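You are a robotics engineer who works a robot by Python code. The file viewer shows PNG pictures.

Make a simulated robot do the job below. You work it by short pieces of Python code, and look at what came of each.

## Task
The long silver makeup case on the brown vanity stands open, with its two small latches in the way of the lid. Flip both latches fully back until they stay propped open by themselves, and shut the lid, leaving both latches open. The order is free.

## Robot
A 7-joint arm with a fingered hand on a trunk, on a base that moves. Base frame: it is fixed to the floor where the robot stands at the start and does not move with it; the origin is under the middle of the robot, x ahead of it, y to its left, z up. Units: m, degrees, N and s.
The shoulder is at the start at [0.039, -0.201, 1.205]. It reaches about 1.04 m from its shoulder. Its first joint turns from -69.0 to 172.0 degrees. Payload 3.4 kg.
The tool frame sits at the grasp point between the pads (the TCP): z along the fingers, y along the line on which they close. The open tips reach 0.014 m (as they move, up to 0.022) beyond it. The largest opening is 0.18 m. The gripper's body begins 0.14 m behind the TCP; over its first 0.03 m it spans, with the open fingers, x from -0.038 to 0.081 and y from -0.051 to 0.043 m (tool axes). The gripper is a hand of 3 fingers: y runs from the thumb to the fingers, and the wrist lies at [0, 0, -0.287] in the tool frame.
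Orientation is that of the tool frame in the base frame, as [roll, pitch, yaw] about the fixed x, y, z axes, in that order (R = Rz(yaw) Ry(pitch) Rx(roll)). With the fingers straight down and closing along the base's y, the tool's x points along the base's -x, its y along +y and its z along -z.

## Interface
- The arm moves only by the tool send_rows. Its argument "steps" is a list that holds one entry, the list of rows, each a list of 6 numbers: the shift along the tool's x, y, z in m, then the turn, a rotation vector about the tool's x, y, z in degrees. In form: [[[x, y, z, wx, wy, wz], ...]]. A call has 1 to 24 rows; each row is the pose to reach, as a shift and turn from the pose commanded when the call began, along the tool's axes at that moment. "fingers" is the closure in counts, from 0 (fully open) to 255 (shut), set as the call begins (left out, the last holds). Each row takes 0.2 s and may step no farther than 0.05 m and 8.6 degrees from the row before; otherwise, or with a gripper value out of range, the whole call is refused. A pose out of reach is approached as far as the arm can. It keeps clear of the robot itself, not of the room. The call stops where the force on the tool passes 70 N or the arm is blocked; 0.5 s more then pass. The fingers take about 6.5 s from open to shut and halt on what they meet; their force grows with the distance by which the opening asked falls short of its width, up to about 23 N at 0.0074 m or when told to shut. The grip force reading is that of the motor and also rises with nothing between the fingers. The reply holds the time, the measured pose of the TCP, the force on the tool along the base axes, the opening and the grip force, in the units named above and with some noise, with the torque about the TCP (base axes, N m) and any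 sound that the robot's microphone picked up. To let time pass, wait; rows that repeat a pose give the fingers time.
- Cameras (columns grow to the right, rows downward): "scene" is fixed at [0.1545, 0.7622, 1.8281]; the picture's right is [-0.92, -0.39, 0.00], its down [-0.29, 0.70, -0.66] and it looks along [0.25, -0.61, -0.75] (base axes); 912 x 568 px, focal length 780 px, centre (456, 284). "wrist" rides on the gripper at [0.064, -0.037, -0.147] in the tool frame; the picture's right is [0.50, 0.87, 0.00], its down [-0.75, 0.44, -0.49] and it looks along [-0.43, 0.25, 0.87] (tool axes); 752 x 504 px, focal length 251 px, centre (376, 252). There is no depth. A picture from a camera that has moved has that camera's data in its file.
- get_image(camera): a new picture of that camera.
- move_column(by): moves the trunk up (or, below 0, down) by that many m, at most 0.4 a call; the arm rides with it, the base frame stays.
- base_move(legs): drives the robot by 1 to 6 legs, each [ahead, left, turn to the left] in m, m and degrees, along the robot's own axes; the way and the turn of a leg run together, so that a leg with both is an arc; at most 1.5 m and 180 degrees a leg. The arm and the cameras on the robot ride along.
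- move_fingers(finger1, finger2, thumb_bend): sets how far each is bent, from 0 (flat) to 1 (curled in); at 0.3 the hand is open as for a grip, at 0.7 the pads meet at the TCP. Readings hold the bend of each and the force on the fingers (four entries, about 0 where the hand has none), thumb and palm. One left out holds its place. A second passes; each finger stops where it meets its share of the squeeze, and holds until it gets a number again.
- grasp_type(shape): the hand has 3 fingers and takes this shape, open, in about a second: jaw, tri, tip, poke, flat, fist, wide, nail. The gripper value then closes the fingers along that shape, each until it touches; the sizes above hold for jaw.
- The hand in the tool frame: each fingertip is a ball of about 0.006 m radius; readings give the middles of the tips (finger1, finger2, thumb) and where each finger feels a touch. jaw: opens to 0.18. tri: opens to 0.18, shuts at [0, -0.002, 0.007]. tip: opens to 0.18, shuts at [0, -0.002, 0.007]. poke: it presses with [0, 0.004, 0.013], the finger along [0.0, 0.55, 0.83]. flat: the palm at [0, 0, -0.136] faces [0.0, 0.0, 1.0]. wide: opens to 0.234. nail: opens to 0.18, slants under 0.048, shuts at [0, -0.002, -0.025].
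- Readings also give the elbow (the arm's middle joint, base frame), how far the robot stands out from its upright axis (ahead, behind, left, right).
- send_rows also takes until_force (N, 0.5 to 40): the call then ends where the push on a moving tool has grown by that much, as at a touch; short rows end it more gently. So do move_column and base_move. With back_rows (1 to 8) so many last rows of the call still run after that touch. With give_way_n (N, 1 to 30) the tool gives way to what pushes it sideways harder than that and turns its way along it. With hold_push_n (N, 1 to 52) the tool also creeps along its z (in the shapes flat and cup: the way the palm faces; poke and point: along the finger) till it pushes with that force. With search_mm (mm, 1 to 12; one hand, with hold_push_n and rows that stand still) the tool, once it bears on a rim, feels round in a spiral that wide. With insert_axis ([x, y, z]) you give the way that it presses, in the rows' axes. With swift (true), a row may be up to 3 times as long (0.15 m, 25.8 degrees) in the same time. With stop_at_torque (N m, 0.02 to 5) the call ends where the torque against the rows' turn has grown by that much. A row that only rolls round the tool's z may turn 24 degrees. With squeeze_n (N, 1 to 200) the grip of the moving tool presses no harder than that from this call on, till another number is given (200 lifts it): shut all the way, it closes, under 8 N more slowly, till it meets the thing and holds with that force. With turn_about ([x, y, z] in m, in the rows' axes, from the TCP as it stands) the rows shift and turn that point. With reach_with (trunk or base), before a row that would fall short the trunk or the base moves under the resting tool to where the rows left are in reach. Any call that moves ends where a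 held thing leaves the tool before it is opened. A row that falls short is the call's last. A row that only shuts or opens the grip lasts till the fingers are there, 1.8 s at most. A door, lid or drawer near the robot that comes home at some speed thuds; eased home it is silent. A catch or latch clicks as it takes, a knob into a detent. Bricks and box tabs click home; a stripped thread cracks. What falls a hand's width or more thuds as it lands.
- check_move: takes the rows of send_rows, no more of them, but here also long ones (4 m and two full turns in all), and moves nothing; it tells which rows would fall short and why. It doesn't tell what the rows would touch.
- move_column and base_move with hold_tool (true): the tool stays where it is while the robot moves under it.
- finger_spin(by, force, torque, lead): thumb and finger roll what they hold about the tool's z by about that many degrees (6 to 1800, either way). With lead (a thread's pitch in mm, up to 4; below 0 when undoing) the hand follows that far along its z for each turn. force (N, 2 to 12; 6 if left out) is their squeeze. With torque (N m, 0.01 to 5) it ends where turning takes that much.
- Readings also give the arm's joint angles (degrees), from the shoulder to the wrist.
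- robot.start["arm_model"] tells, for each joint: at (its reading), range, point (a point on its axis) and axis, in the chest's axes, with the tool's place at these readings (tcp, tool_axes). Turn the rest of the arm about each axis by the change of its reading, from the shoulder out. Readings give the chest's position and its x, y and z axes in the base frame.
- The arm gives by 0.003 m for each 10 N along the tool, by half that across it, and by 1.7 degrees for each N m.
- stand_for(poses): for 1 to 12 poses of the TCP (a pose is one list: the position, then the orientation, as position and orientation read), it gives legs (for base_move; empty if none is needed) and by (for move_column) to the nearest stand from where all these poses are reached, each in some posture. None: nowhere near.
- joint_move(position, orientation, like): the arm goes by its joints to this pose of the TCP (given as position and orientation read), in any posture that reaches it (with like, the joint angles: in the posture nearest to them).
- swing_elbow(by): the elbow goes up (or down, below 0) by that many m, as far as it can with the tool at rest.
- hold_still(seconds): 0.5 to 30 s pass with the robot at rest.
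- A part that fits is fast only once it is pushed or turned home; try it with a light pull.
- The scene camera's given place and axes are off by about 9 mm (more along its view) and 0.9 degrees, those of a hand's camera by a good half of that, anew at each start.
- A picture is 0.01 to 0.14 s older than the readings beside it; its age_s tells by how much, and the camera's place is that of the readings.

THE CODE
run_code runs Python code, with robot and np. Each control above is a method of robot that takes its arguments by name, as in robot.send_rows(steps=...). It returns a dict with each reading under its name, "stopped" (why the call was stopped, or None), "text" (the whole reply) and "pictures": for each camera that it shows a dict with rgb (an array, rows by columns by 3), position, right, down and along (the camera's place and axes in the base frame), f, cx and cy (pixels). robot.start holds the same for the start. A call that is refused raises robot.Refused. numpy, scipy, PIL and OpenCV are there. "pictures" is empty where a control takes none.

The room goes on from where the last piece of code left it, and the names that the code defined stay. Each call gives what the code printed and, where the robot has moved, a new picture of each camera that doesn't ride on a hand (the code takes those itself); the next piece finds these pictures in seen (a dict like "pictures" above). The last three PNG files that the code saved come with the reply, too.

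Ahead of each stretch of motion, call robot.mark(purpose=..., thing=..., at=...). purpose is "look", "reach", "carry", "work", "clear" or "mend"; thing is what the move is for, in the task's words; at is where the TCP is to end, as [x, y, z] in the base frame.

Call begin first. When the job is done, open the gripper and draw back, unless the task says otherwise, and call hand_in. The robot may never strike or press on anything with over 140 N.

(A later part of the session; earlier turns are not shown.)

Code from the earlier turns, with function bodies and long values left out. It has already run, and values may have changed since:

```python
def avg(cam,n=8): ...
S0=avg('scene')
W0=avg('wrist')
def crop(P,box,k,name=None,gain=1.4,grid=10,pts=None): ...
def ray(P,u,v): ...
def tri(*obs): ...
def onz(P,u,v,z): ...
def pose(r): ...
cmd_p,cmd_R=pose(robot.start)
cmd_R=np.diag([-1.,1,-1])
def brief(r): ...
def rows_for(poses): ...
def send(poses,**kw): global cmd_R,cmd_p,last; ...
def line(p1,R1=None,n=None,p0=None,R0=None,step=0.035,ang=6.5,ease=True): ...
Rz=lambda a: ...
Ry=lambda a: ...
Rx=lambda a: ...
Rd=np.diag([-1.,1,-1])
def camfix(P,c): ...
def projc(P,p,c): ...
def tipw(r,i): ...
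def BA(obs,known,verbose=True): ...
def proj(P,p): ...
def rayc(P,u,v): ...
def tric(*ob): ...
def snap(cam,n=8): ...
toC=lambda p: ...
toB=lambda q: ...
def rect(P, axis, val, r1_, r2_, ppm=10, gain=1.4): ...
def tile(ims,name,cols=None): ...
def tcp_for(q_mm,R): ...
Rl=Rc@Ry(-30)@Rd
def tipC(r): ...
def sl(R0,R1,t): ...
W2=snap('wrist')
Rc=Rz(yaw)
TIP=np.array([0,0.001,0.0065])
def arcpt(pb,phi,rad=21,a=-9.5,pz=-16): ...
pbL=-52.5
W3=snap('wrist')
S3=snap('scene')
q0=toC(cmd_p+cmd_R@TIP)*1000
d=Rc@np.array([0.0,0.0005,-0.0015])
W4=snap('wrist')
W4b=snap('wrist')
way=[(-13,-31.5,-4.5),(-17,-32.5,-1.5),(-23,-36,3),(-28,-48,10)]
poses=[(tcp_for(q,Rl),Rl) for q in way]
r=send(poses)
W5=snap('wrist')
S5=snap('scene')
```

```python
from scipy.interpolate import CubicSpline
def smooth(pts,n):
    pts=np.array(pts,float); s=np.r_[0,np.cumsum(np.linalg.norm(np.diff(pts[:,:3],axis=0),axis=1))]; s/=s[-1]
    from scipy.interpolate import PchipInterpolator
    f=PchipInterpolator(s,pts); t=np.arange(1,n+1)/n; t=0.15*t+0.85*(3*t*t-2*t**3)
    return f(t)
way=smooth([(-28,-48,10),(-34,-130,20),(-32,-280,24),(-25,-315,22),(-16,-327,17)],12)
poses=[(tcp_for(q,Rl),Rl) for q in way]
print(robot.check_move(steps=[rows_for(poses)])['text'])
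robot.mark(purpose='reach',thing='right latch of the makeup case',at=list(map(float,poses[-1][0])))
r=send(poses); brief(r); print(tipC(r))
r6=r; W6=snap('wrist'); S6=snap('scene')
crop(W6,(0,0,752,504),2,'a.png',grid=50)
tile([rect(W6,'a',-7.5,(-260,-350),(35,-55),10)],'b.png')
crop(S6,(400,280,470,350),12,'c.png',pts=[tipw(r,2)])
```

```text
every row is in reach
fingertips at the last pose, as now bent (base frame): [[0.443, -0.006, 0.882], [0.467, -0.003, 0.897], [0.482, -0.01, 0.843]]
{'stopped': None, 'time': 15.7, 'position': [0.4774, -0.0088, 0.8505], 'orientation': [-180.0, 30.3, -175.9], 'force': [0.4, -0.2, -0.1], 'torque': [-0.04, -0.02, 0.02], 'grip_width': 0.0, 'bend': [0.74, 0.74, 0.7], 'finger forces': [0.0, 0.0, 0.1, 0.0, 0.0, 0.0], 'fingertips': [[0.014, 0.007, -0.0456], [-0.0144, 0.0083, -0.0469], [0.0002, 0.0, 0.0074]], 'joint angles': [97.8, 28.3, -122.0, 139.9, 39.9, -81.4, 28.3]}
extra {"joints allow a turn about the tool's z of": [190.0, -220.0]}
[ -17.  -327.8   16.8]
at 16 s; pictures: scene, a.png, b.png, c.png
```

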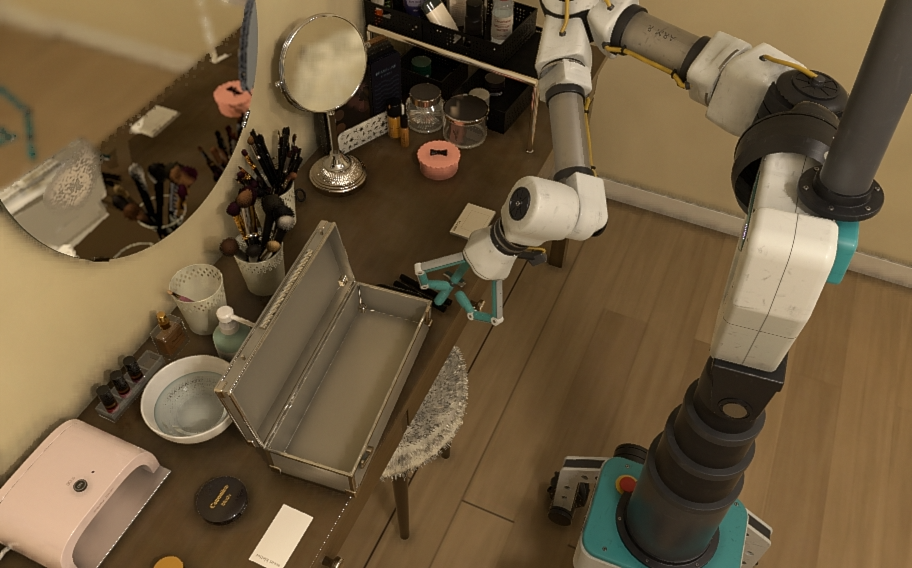

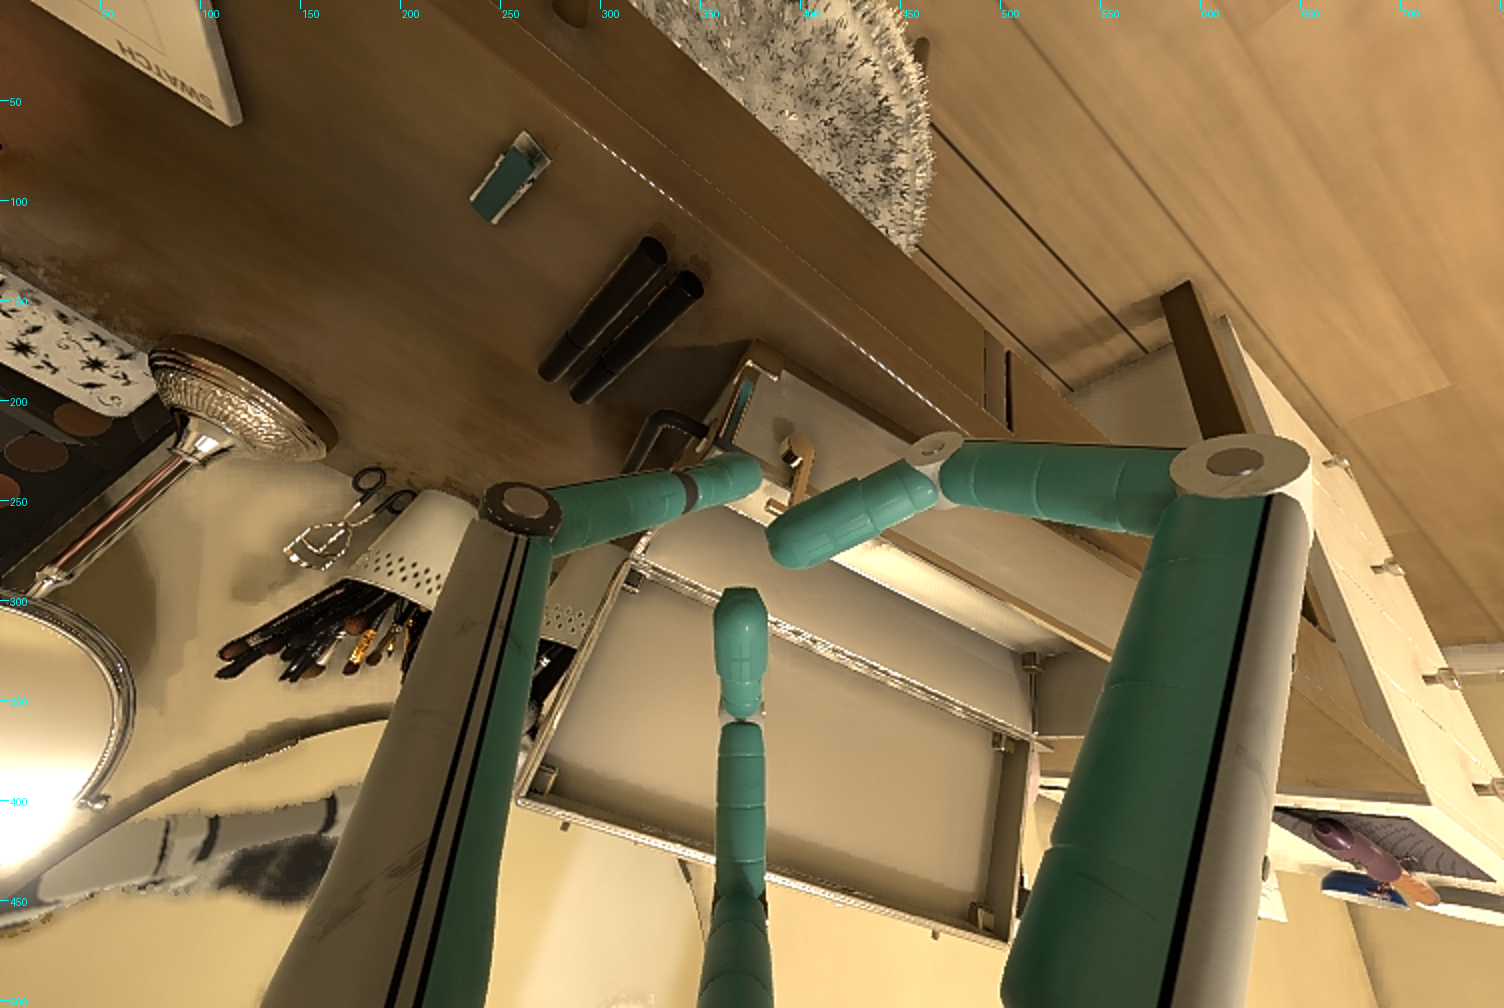

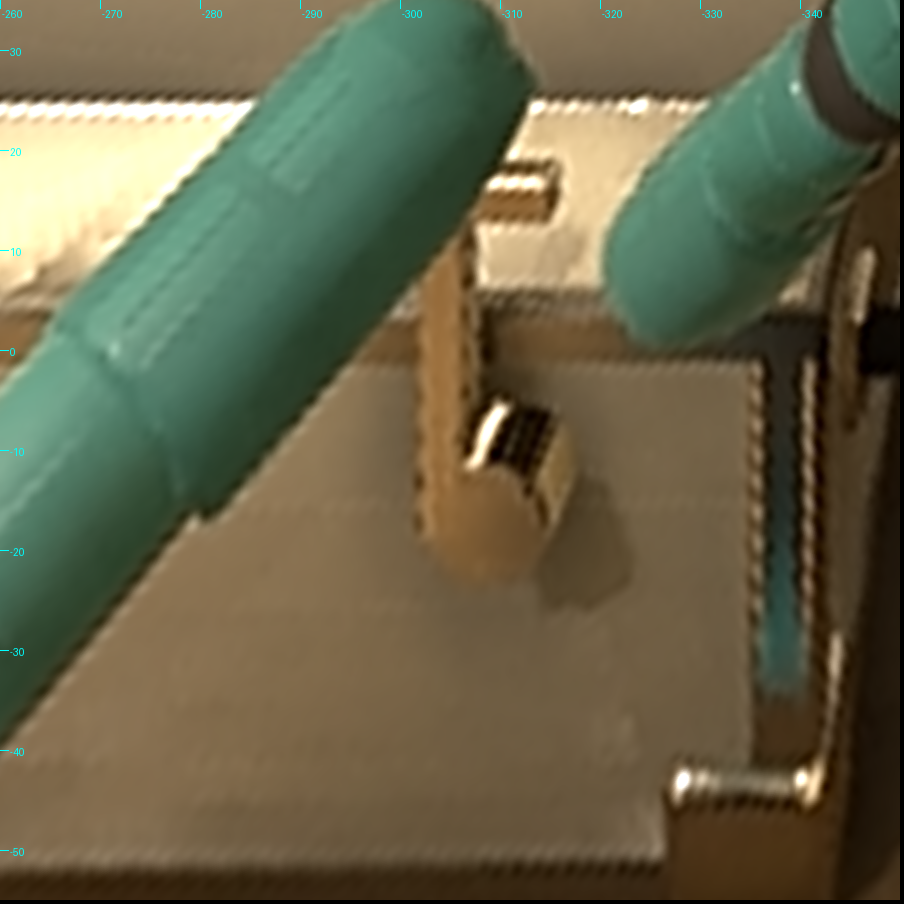

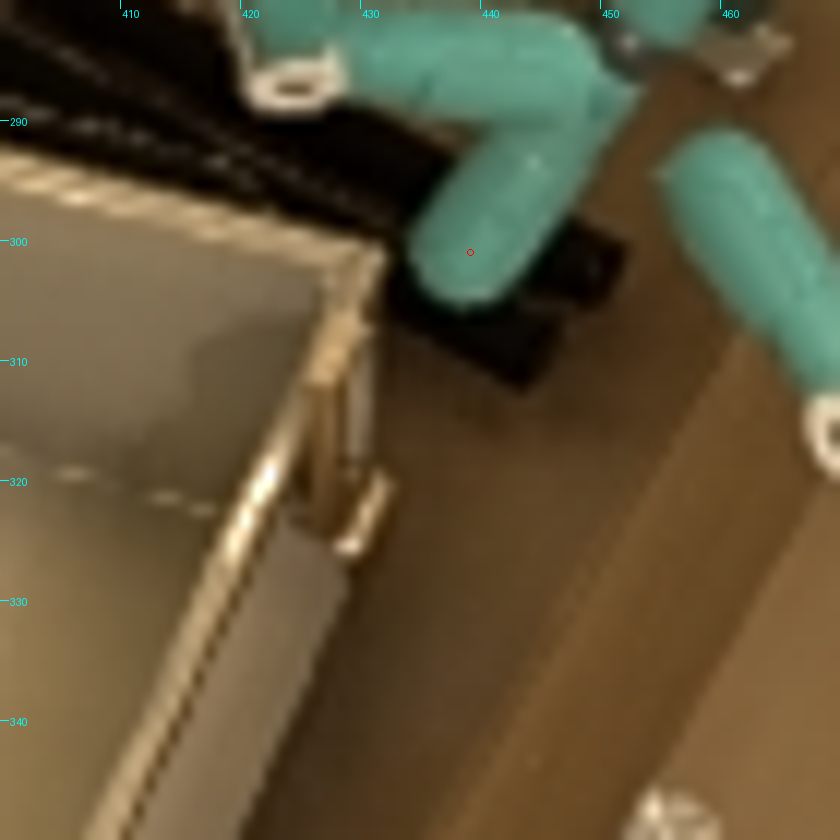

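```python
pbR=-308.5
way=[(-13,pbR-16.5,11),(-10.5,pbR-13,6.5),(-9.3,pbR-8.5,4.5)]+[arcpt(pbR,ph,a=-9.3) for ph in np.arange(-12,87,7)]
poses=[(tcp_for(q,Rl),Rl) for q in way]
robot.mark(purpose='work',thing='right latch of the makeup case',at=list(map(float,poses[-1][0])))
r=send(poses,until_force=3); brief(r); print(tipC(r),way[-1],len(way))
r7=r; W7=snap('wrist'); S7=snap('scene')
tile([rect(W7,'a',-7.5,(-260,-350),(35,-55),10)],'b.png')
crop(S7,(400,290,470,360),12,'c.png',pts=[tipw(r,2)])
```

```text
{'stopped': "stopped in row 17: the force on the tool changed by as much as was asked; the commanded pose now lies on the row's line, as far along as the tool got", 'time': 19.7, 'position': [0.481, 0.026, 0.8259], 'orientation': [-179.8, 30.2, -175.9], 'force': [-2.1, -1.1, 1.5], 'torque': [-0.02, 0.02, -0.01], 'grip_width': 0.0, 'bend': [0.74, 0.74, 0.7], 'finger forces': [0.1, 0.0, 0.0, 0.0, 2.6, 0.0], 'fingertips': [[0.014, 0.007, -0.0456], [-0.0144, 0.0083, -0.0469], [0.0001, 0.0008, 0.0078]], 'joint angles': [94.5, 21.9, -121.7, 134.2, 39.6, -81.4, 30.2]}
extra {'touch': [None, None, [0.0022, -0.0001, 0.0152]], "joints allow a turn about the tool's z of": [230.0, -220.0], 'stopped in row 17': "the force on the tool changed by as much as was asked; the commanded pose now lies on the row's line, as far along as the tool got"}
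[ -10.9 -292.6   -8.1] (-9.3, np.float64(-287.55115494454367), np.float64(-14.53511405137337)) 18
at 20 s; pictures: scene, b.png, c.png
```

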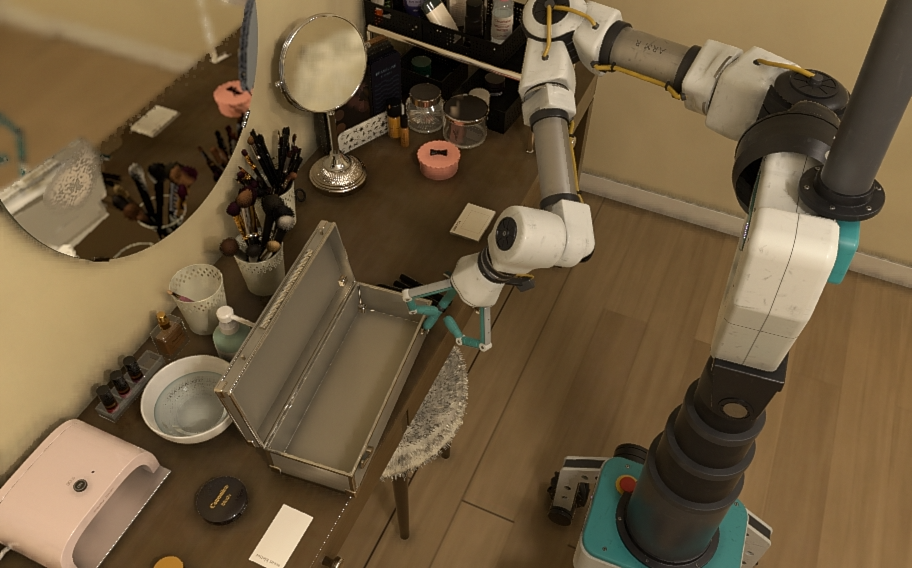

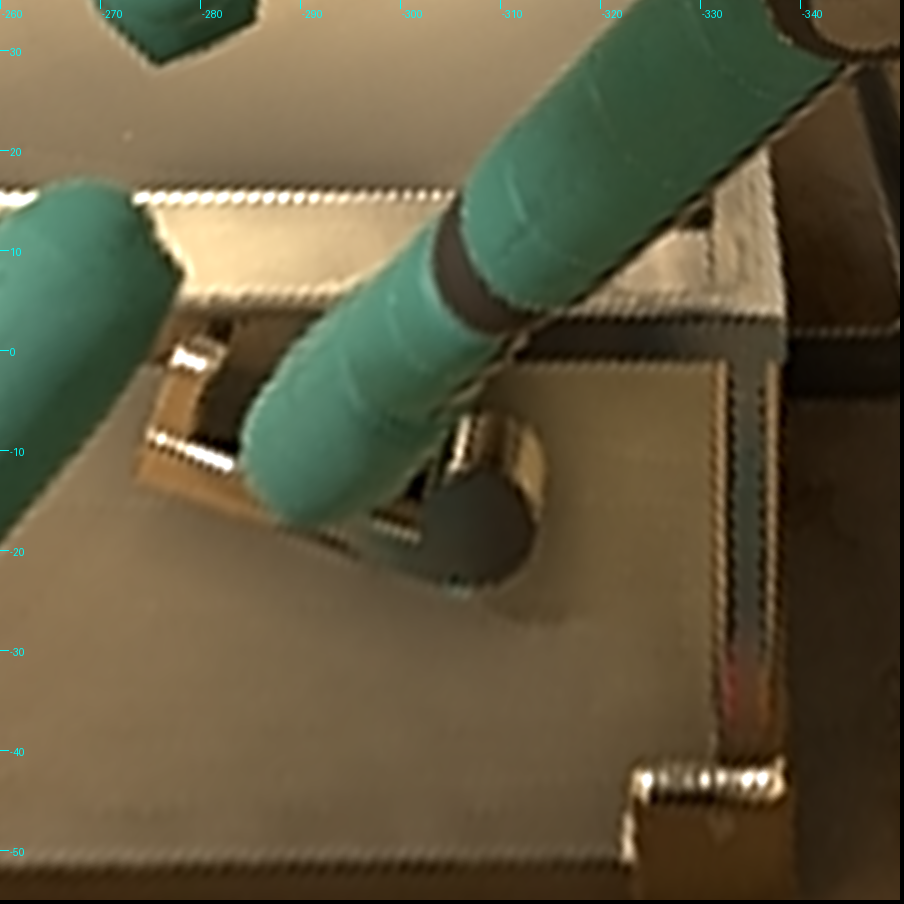

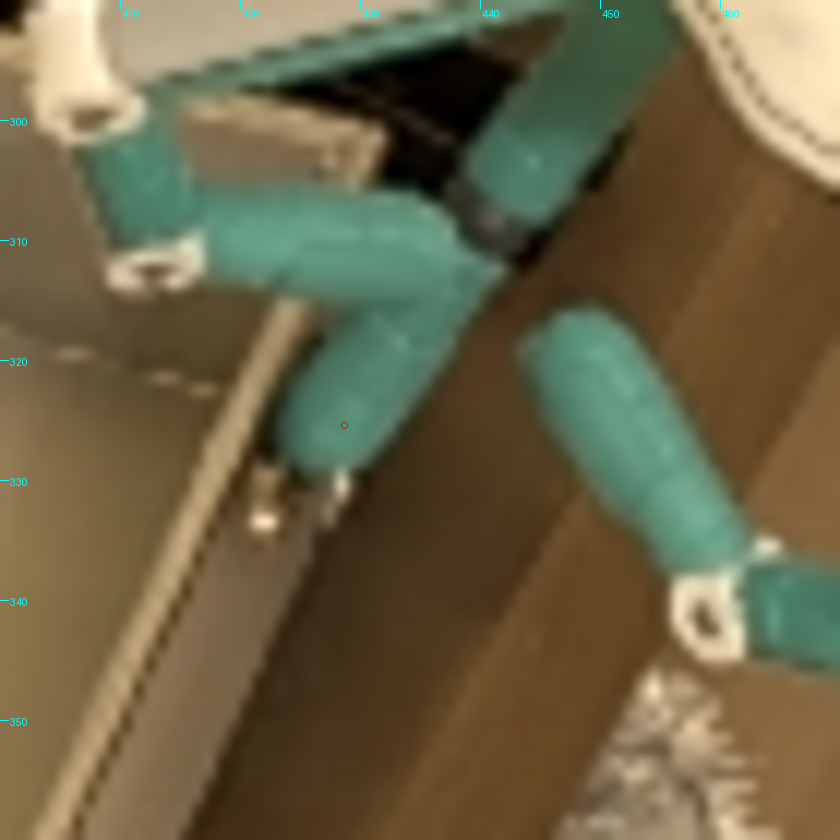

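```python
way=[(-13.5,-292,-5),(-18,-292,-1),(-25,-291,8),(-31,-287,24),(-33,-282,38)]
poses=[(tcp_for(q,Rl),Rl) for q in way]
robot.mark(purpose='clear',thing='right latch of the makeup case',at=list(map(float,poses[-1][0])))
r=send(poses); brief(r); print(tipC(r))
r8=r; W8=snap('wrist'); S8=snap('scene')
tile([rect(W8,'a',-7.5,(-255,-345),(35,-55),8),crop(S8,(400,290,460,350),12)],'a.png')
tile([crop(W6,(245,260,345,425),6),crop(W6,(445,320,545,485),6)],'b.png')
tile([rect(S0,'b',2,(-20,210),(160,-75),3),rect(W2,'b',0,(-20,210),(160,-75),3),rect(W6,'b',0,(-20,210),(160,-75),3),rect(W2,'b',-336,(-20,210),(160,-75),3)],'c.png',cols=2)
```

```text
{'stopped': None, 'time': 21.2, 'position': [0.4615, 0.0358, 0.8693], 'orientation': [-180.0, 30.1, -175.5], 'force': [-0.4, -1.0, -0.2], 'torque': [-0.02, 0.02, 0.01], 'grip_width': 0.0, 'bend': [0.74, 0.74, 0.7], 'finger forces': [0.0, 0.0, 0.0, 0.0, 0.0, 0.0], 'fingertips': [[0.014, 0.007, -0.0456], [-0.0144, 0.0083, -0.0469], [0.0001, 0.0007, 0.0086]], 'joint angles': [97.9, 21.2, -117.0, 139.3, 45.7, -85.4, 31.3]}
extra {"joints allow a turn about the tool's z of": [170.0, -230.0]}
[ -29.3 -281.6   34.6]
at 21 s; pictures: scene, a.png, b.png, c.png
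```

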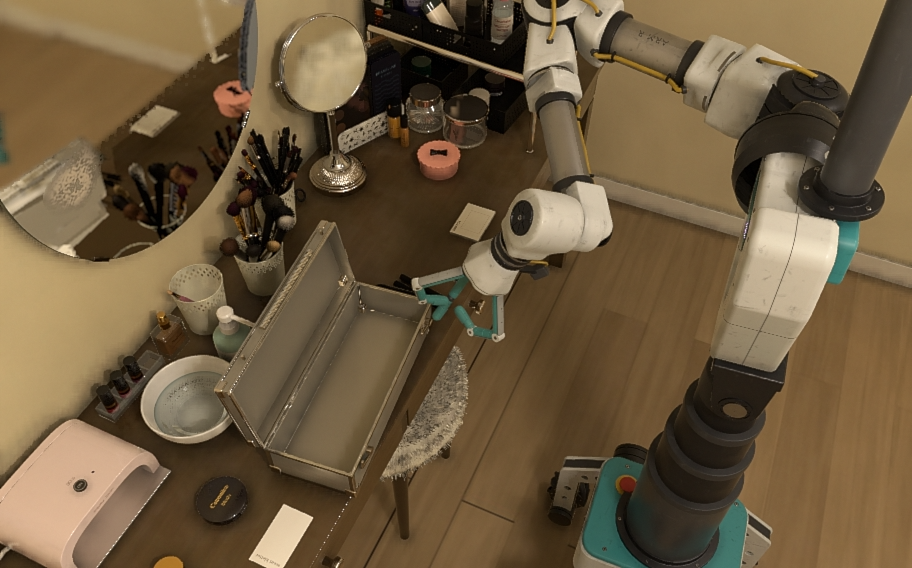

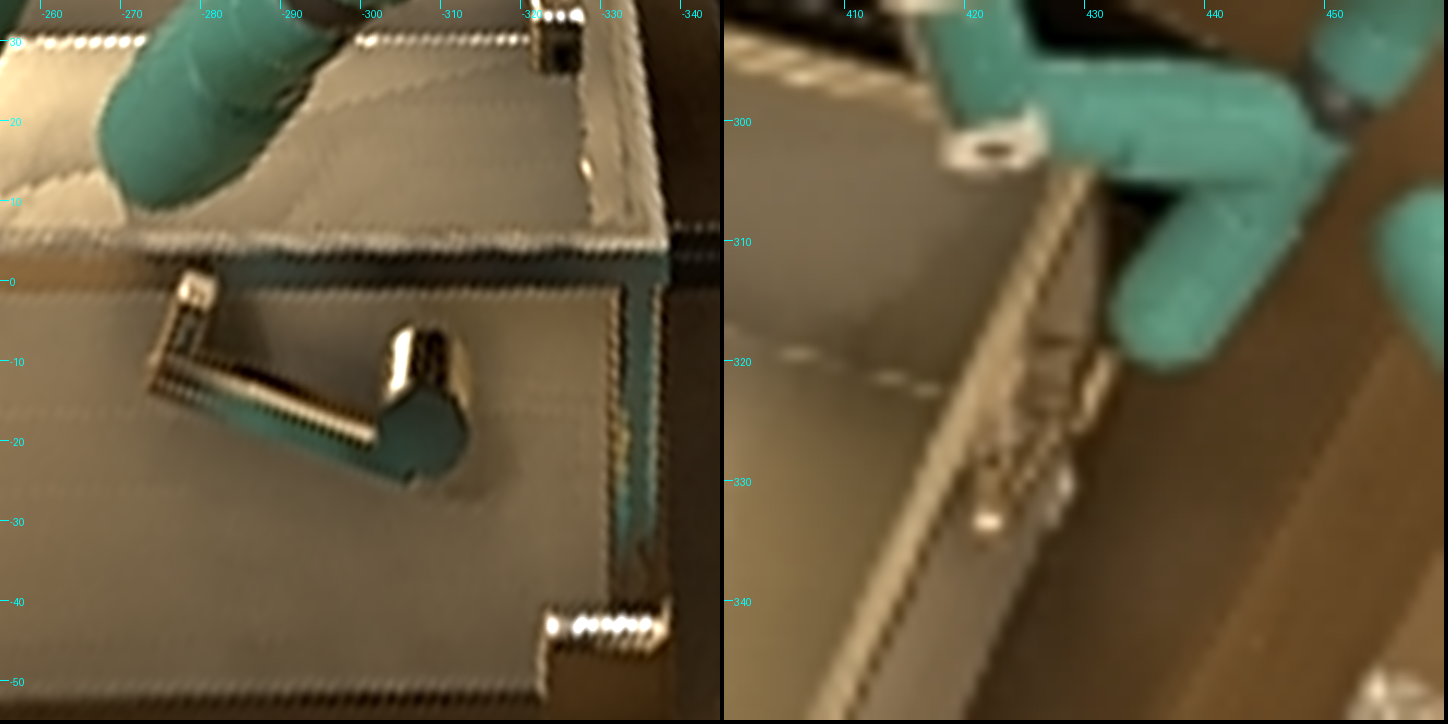

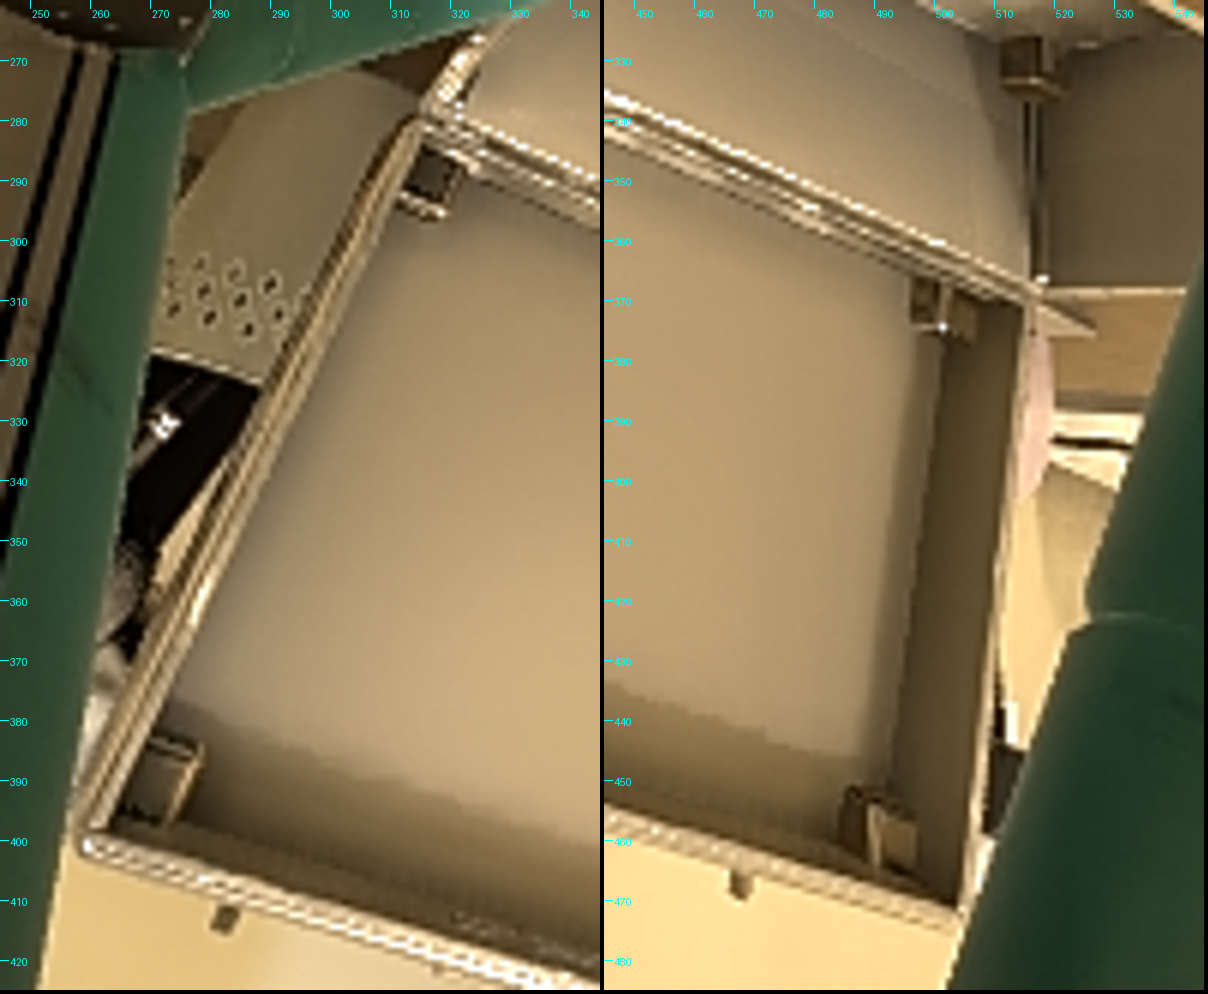

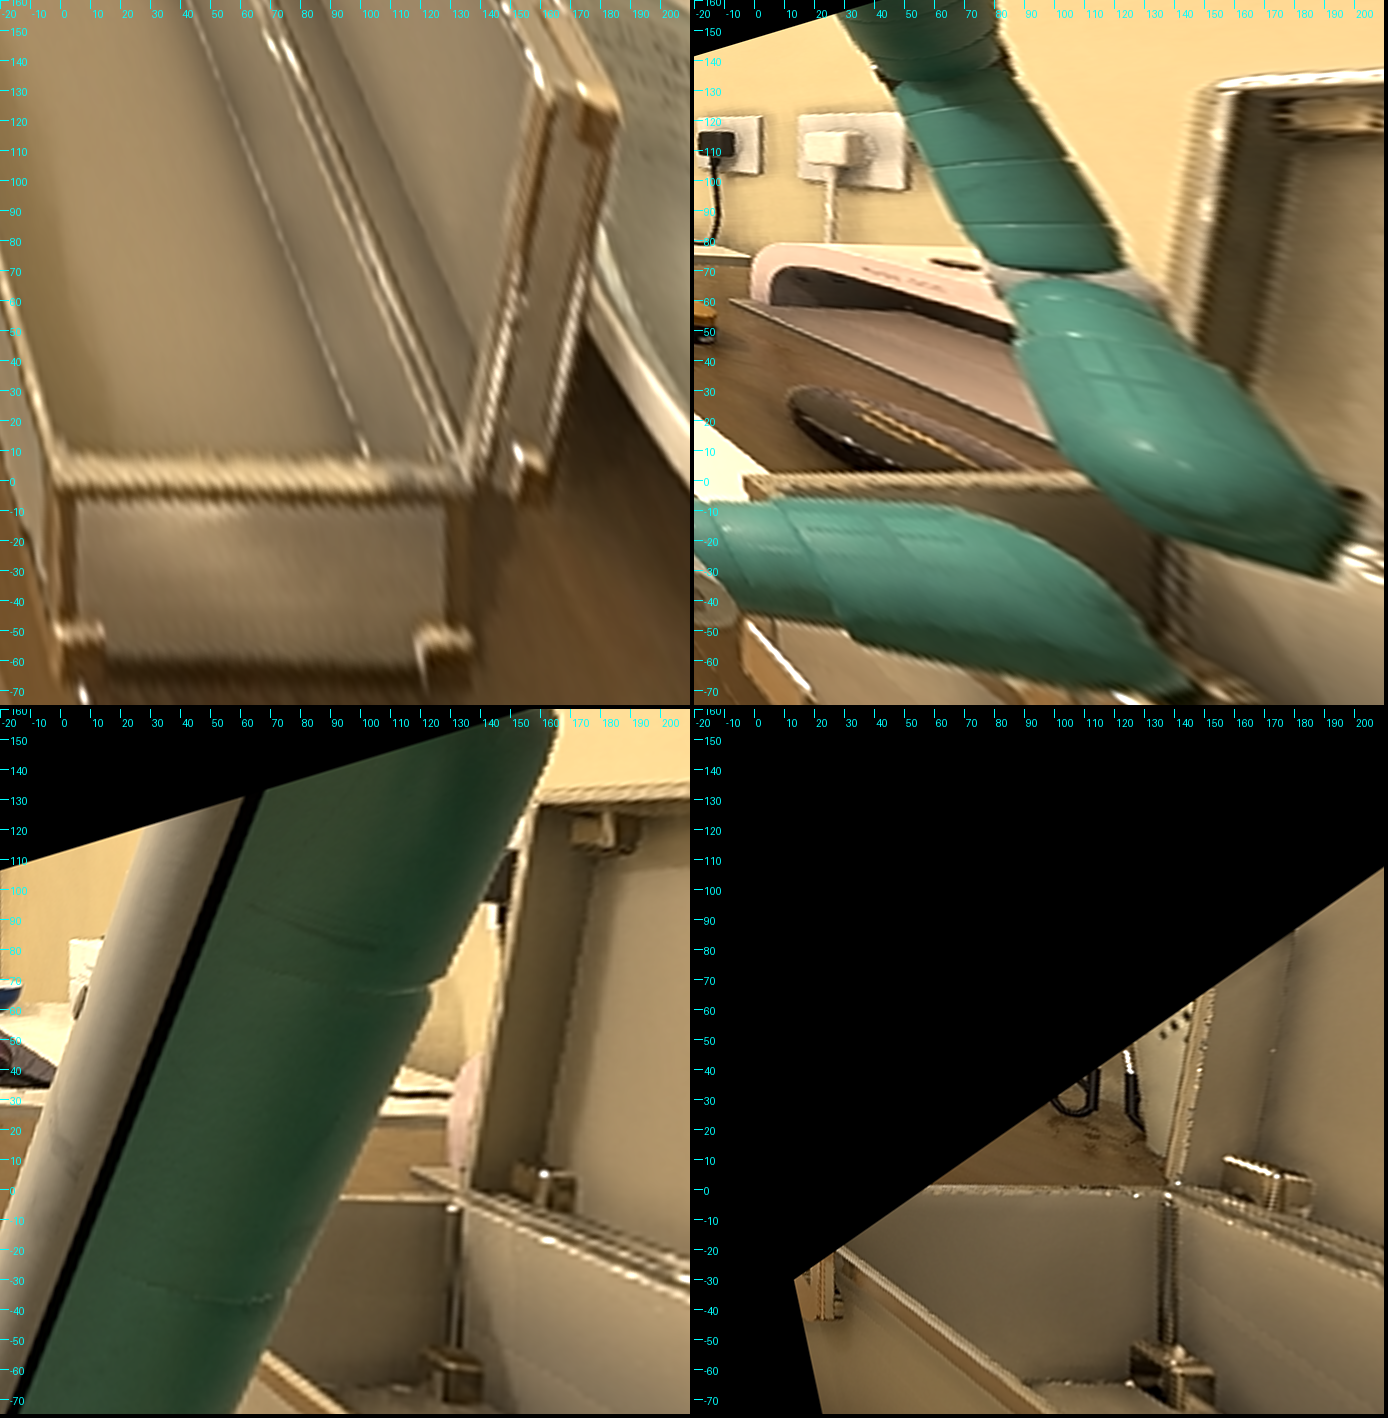

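```python
Hh=np.array([135.5,0.0])
def lidpt(al,u,w,b=-160):
    a=np.radians(al); return np.array([Hh[0]-u*np.cos(a)+w*np.sin(a),b,Hh[1]+u*np.sin(a)+w*np.cos(a)])
def Rlid(pitch): return Rc@Ry(-pitch)@Rz(-90)@Rd
print(Rlid(0))
robot.mark(purpose='reach',thing='lid of the makeup case',at=list(map(float,toB(lidpt(100.5,126,19)/1000))))
r=robot.move_fingers(finger1=0.59,finger2=0.59,thumb_bend=0.59); brief(r); r9=r
W9=snap('wrist'); S9=snap('scene')
tile([crop(W9,(200,150,600,400),2),crop(S9,(390,230,540,360),5)],'a.png')
chk=[(toB(lidpt(100.5,170,19)/1000),Rlid(-5)),(toB(lidpt(100.5,126,19)/1000),Rlid(-5))]+[(toB(lidpt(al,126,19)/1000),Rlid(65-al*0.7)) for al in(80,60,40,20,5)]+[(toB(np.array([-10,-160,15])/1000),Rlid(65))]
print(robot.check_move(steps=[rows_for(chk)])['text'])
```

```text
[[-0.065   0.9979  0.    ]
 [ 0.9979  0.065   0.    ]
 [ 0.      0.     -1.    ]]
{'stopped': None, 'time': 22.5, 'position': [0.462, 0.0359, 0.8693], 'orientation': [-180.0, 30.1, -175.5], 'force': [-0.6, 0.0, 1.2], 'torque': [0.03, 0.01, 0.0], 'grip_width': 0.0296, 'bend': [0.75, 0.75, 0.59], 'finger forces': [0.0, 0.0, 0.0, 0.0, 0.0, 0.0], 'fingertips': [[0.0037, 0.0005, -0.0256], [-0.0052, -0.0002, -0.0248], [-0.0008, -0.0306, 0.0063]], 'joint angles': [98.0, 21.2, -117.0, 139.2, 45.8, -85.4, 31.3]}
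extra {'mean force': [0.26, 0.05, -0.24]}
would fall short: row 1 (row 1: joint 2 at its end (1 is at the shoulder); short by 0.007 m and 2.0 degrees; another posture of the arm reaches the last pose; with reach_with the robot looks for a place from which the rows are in reach)
fingertips at the last pose, as now bent (base frame): [[0.456, 0.163, 0.852], [0.457, 0.155, 0.853], [0.472, 0.161, 0.811]]
at 22 s; pictures: scene, a.png
```

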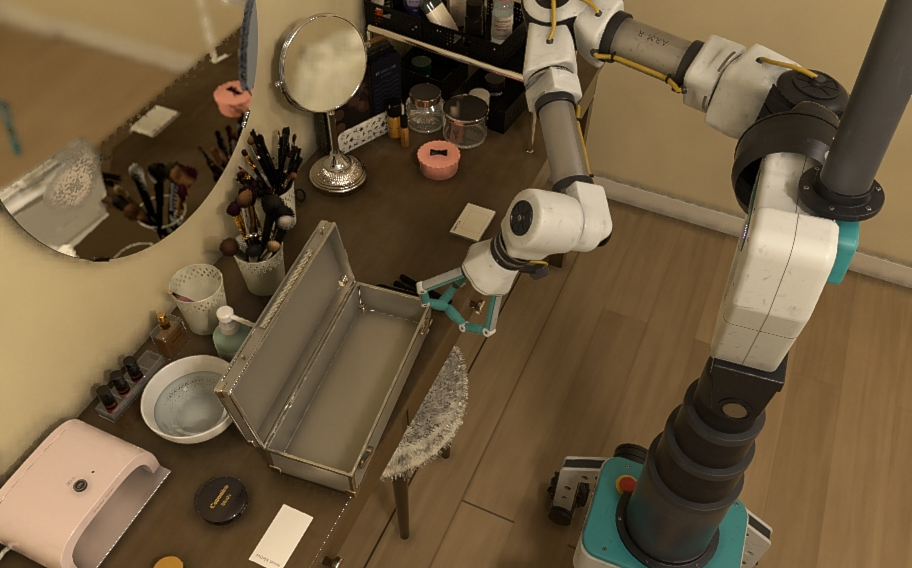

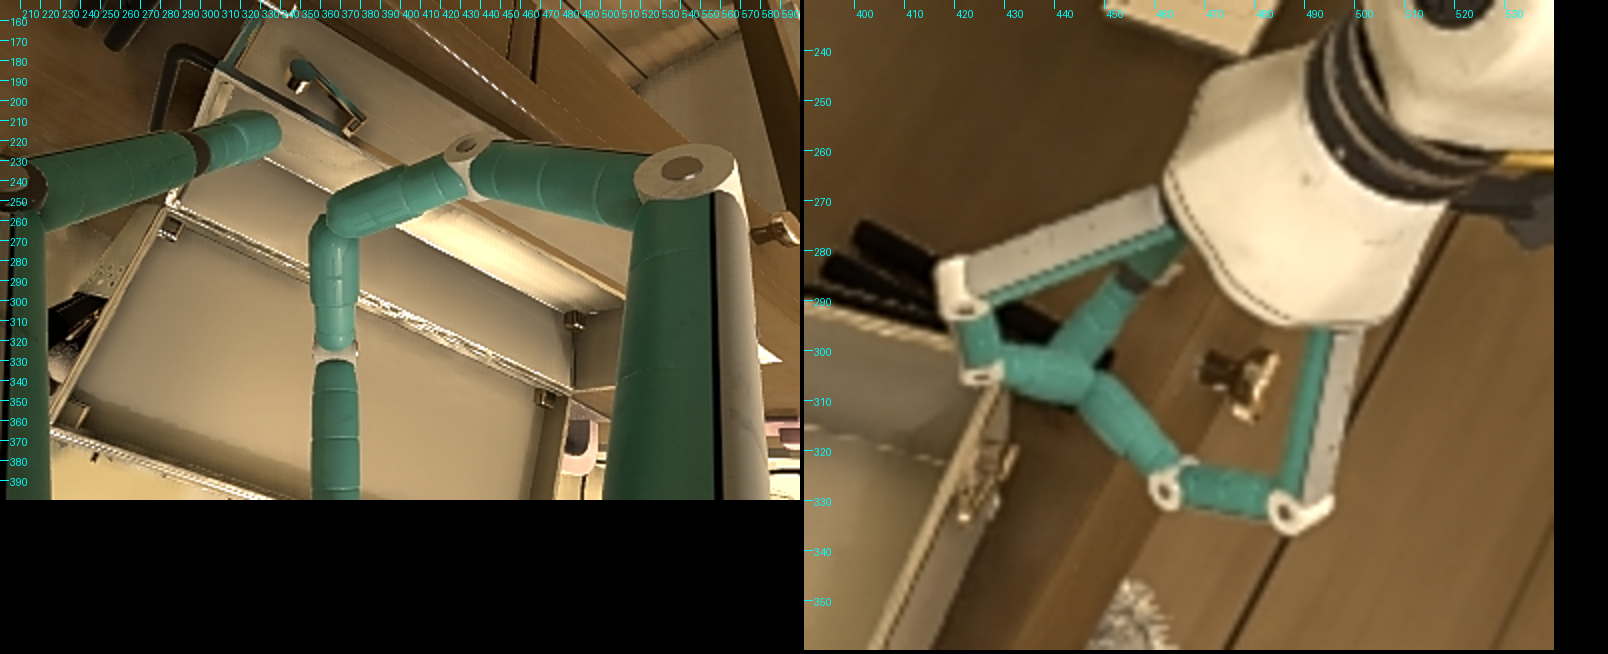

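```python
W9b=snap('wrist',2); crop(W9b,(200,150,600,400),2,'a.png')
def travel(b,p0,utop=165):
    q0=toC(cmd_p)*1000; q1=lidpt(100.5,utop,19,b)
    way=smooth([np.r_[q0,0],np.r_[0,-265,105,0.3],np.r_[75,b-25,172,0.68],np.r_[150,b-3,182,0.93],np.r_[q1,1]],18)
    t=np.arange(1,19)/18; tt=np.clip(t/0.95,0,1); tt=0.5*tt+0.5*(3*tt**2-2*tt**3)
    return [(toB(q[:3]/1000),sl(cmd_R,Rlid(p0),s)) for q,s in zip(way,tt)]
for b,p0 in((-170,0),(-190,-5),(-190,0),(-210,-5)):
    chk=travel(b,p0)[1::2]+[(toB(lidpt(100.5,126,19,b)/1000),Rlid(p0))]+[(toB(lidpt(al,126,19,b)/1000),Rlid(65-al*(65-p0)/100)) for al in(90,80,70,60,50,40,30,20,10,5)]+[(toB(np.array([-10,b,15])/1000),Rlid(65)),(toB(np.array([-60,b,70])/1000),Rlid(60))]
    print(b,p0,robot.check_move(steps=[rows_for(chk)])['text'])
```

```text
-170 0 every row is in reach
fingertips at the last pose, as now bent (base frame): [[0.407, 0.15, 0.909], [0.409, 0.141, 0.91], [0.42, 0.147, 0.867]]
-190 -5 every row is in reach
fingertips at the last pose, as now bent (base frame): [[0.409, 0.13, 0.909], [0.41, 0.121, 0.91], [0.422, 0.127, 0.867]]
-190 0 every row is in reach
fingertips at the last pose, as now bent (base frame): [[0.409, 0.13, 0.909], [0.41, 0.121, 0.91], [0.422, 0.127, 0.867]]
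-210 -5 every row is in reach
fingertips at the last pose, as now bent (base frame): [[0.41, 0.11, 0.909], [0.411, 0.101, 0.91], [0.423, 0.107, 0.867]]
at 22 s; pictures: scene, a.png
```

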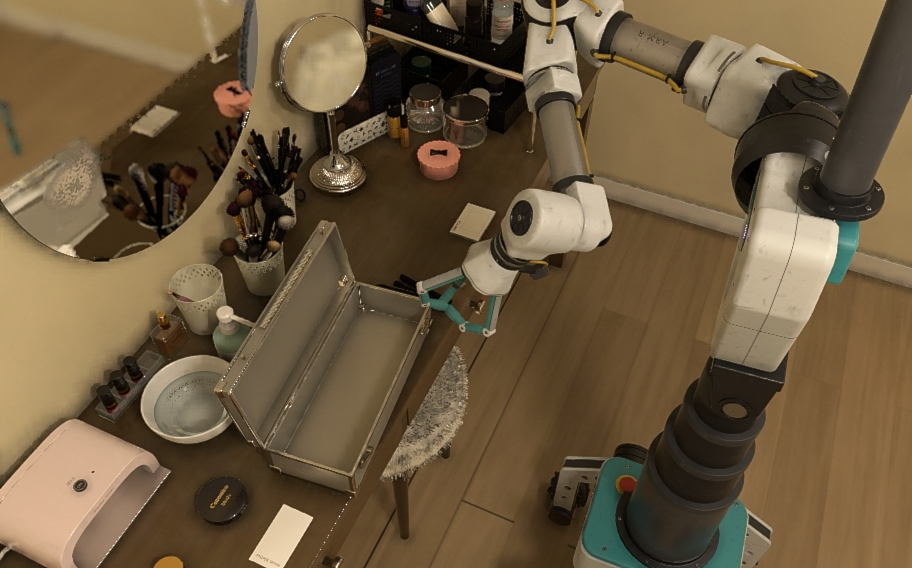

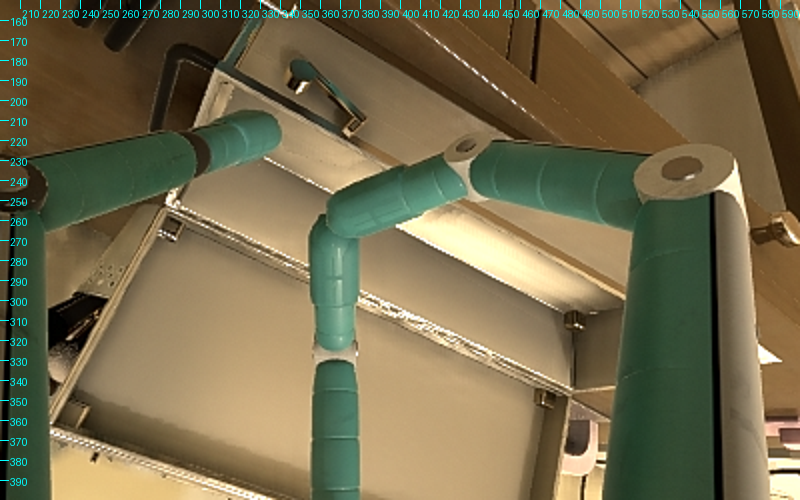

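```python
bL=-180; p0=-3
robot.mark(purpose='reach',thing='lid of the makeup case',at=list(map(float,toB(lidpt(100.5,126,19,bL)/1000))))
r=robot.grasp_type(shape='jaw'); brief(r)
assert r['grip_width']>0.15
def travel(b,p0,utop=162,n=22):
    q0=toC(cmd_p)*1000; q1=lidpt(100.5,utop,19,b)
    way=smooth([q0,np.r_[-5,-265,110],np.r_[70,b-25,175],np.r_[150,b-3,182],q1],n)
    t=np.arange(1,n+1)/n; tt=np.clip(t/0.93,0,1); tt=0.5*tt+0.5*(3*tt**2-2*tt**3)
    return [(toB(q[:3]/1000),sl(cmd_R,Rlid(p0),s)) for q,s in zip(way,tt)]
poses=travel(bL,p0)
c=robot.check_move(steps=[rows_for(poses)])['text']; print(c); assert c.startswith('every')
r=send(poses,fingers=183); brief(r); r10=r
def toL(q,al):
    a=np.radians(al); d=np.array([q[0],q[2]])-Hh; return np.array([-d[0]*np.cos(a)+d[1]*np.sin(a),d[0]*np.sin(a)+d[1]*np.cos(a)])
print([toL(toC(tipw(r,i))*1000,100.5) for i in range(3)])
W10=snap('wrist'); S10=snap('scene')
lidm=lambda al:[toB(lidpt(al,136,w,b)/1000) for w in(0,23) for b in range(0,-340,-24)]
crop(W10,(0,0,752,504),2,'a.png',grid=50,pts=lidm(100.5))
crop(S10,(190,180,370,420),5,'b.png',pts=lidm(100.5)+[tipw(r,i) for i in range(3)])
```

```text
{'stopped': None, 'time': 23.4, 'position': [0.462, 0.0359, 0.8693], 'orientation': [-180.0, 30.1, -175.5], 'force': [0.5, 0.5, 0.5], 'torque': [0.02, 0.03, 0.0], 'grip_width': 0.1796, 'bend': [0.31, 0.31, 0.3], 'finger forces': [0.0, 0.0, 0.0, 0.0, 0.0, 0.0], 'fingertips': [[0.0823, 0.0472, 0.0084], [-0.0815, 0.047, 0.0088], [0.0004, -0.0958, 0.0073]], 'joint angles': [98.0, 21.1, -117.0, 139.2, 45.8, -85.4, 31.3]}
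every row is in reach
fingertips at the last pose, as now bent (base frame): [[0.715, 0.239, 0.973], [0.725, 0.075, 0.973], [0.578, 0.147, 0.981]]
{'stopped': None, 'time': 28.5, 'position': [0.6748, 0.1541, 0.9832], 'orientation': [-176.8, -0.2, 93.8], 'force': [-0.4, -0.5, -0.3], 'torque': [0.04, -0.01, 0.0], 'grip_width': 0.0502, 'bend': [0.59, 0.59, 0.59], 'finger forces': [0.0, 0.0, 0.1, 0.0, 0.1, 0.0], 'fingertips': [[0.0271, 0.0168, 0.0072], [-0.0273, 0.0147, 0.007], [0.0004, -0.0312, 0.0064]], 'joint angles': [98.9, -13.7, -86.9, 41.3, 94.6, -97.0, 51.8]}
extra {"joints allow a turn about the tool's z of": [120.0, -220.0]}
[array([157.8809,  39.7378]), array([157.6387,  37.7341]), array([152.49  ,  -7.9233])]
at 29 s; pictures: scene, a.png, b.png
```

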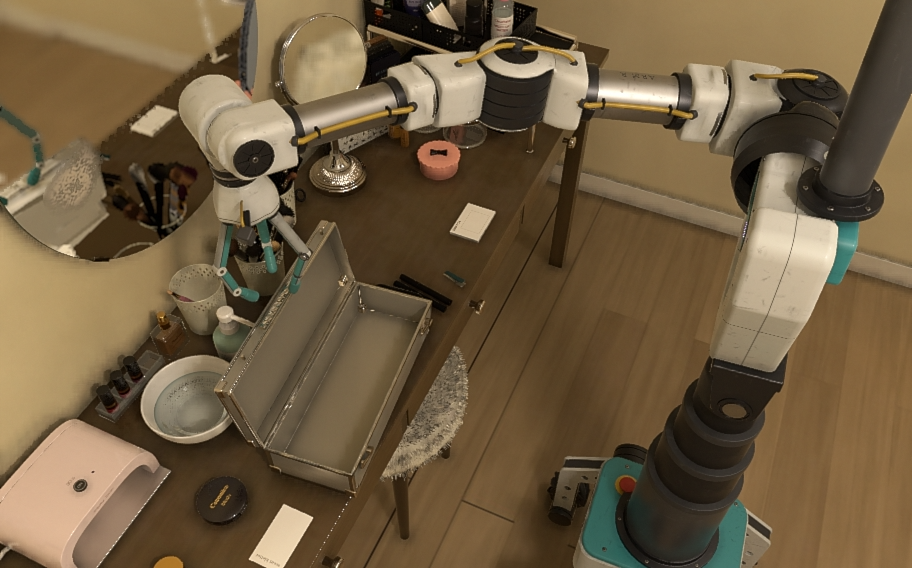

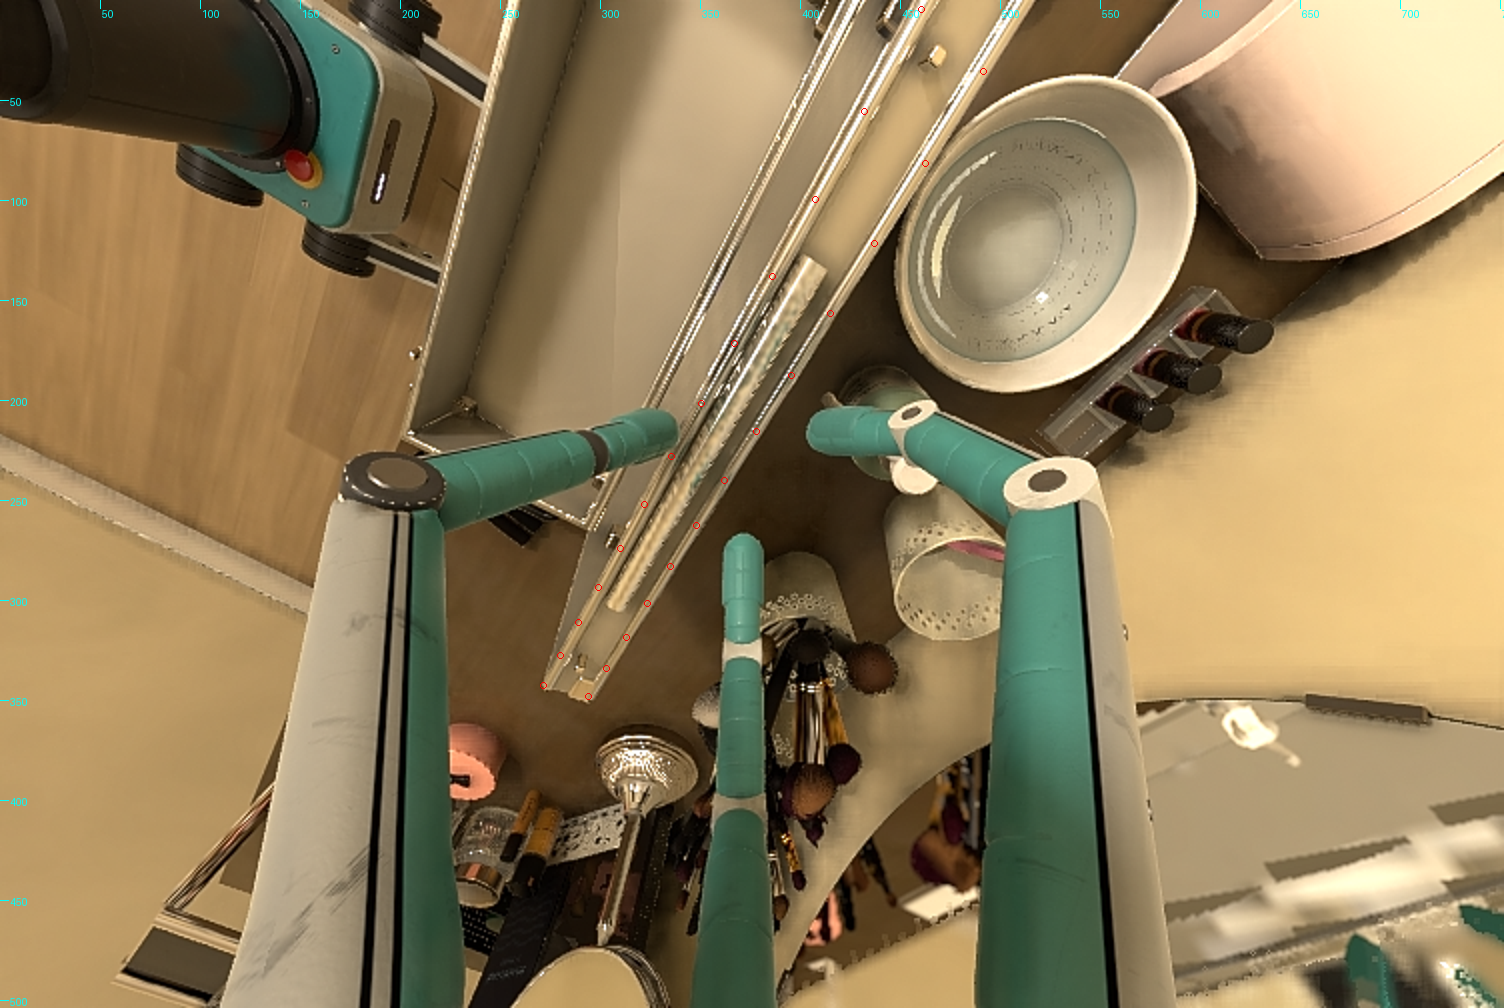

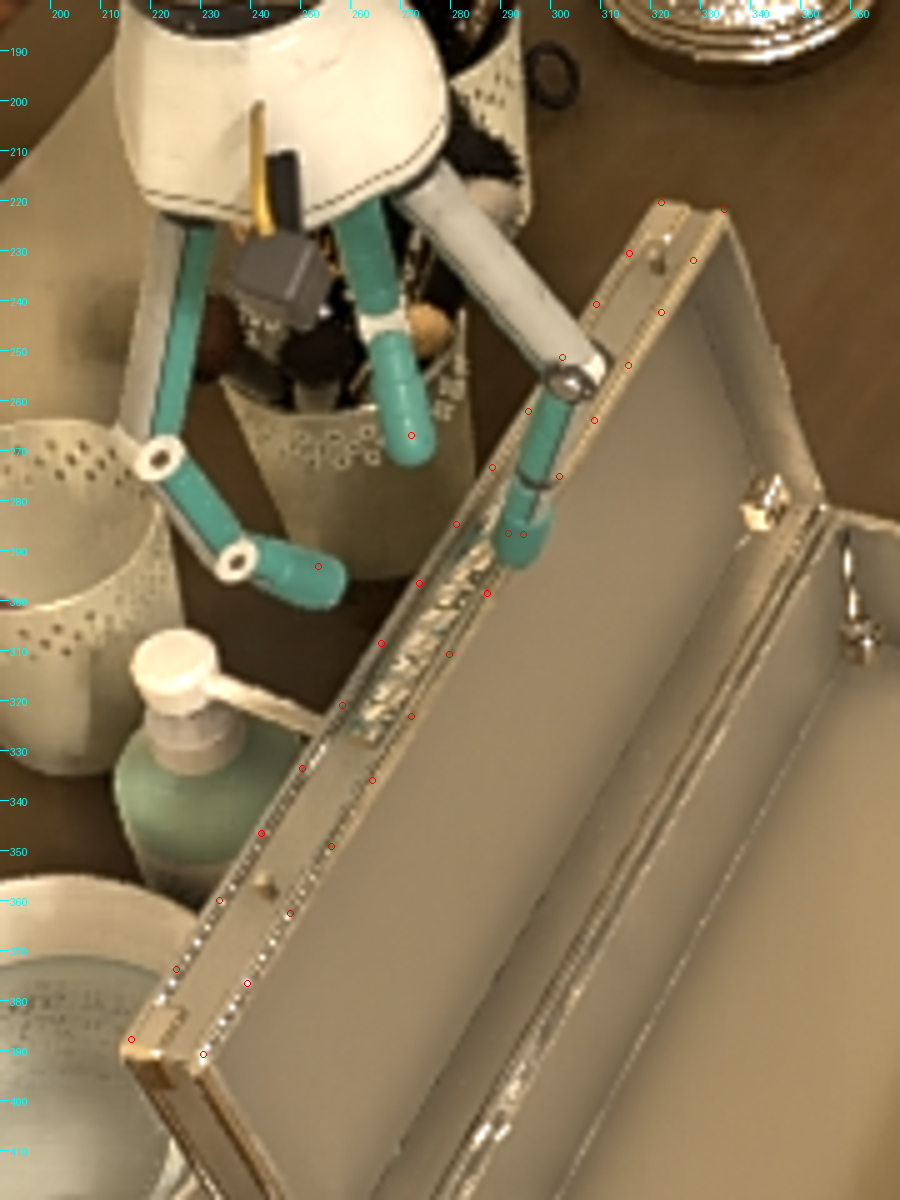

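```python
for n,ob in {'pump':((S10,225,313),(W10,456,238)),'barL':((S10,262.5,327.5),(W10,407,131.5)),'barR':((S0,310,250),(W10,308,303))}.items():
    p,e=tric(*ob); q=toC(p)*1000; print(n,q,e,toL(q,100.5))
p,R=pose(r10)
for n,ob in {'thumb mid':((S10,297,275.5),(W10,297,226)),'thumb knuckle':((S10,305.5,254),(W10,198,243)),'f1 mid':((S10,237.5,291),(W10,456,211))}.items():
    q,e=tric(*ob); print(n,(q-p)@R,e)
crop(W10,(330,100,470,240),8,'a.png')
tile([rect(W10,'z',134,(-30,-200),(200,145),7),rect(S0,'z',134,(-30,-200),(200,145),7),rect(W0,'a',160,(-30,-200),(165,110),7)],'b.png',cols=1)
```

```text
pump [ 284.4247 -171.658    46.2793] [0.0007, 0.0007] [ 72.6437 137.9972]
barL [ 170.0611 -109.884   132.3893] [0.0006, 0.0006] [136.4707   9.8563]
barR [ 170.7027 -266.7502  135.4924] [0.0008, 0.0008] [139.6388   9.9217]
thumb mid [ 0.0012 -0.0473 -0.0245] [0.0013, 0.0013]
thumb knuckle [ 0.0036 -0.0705 -0.0739] [0.0007, 0.0007]
f1 mid [ 0.0492  0.0232 -0.0194] [0.0004, 0.0004]
at 29 s; pictures: a.png, b.png
```

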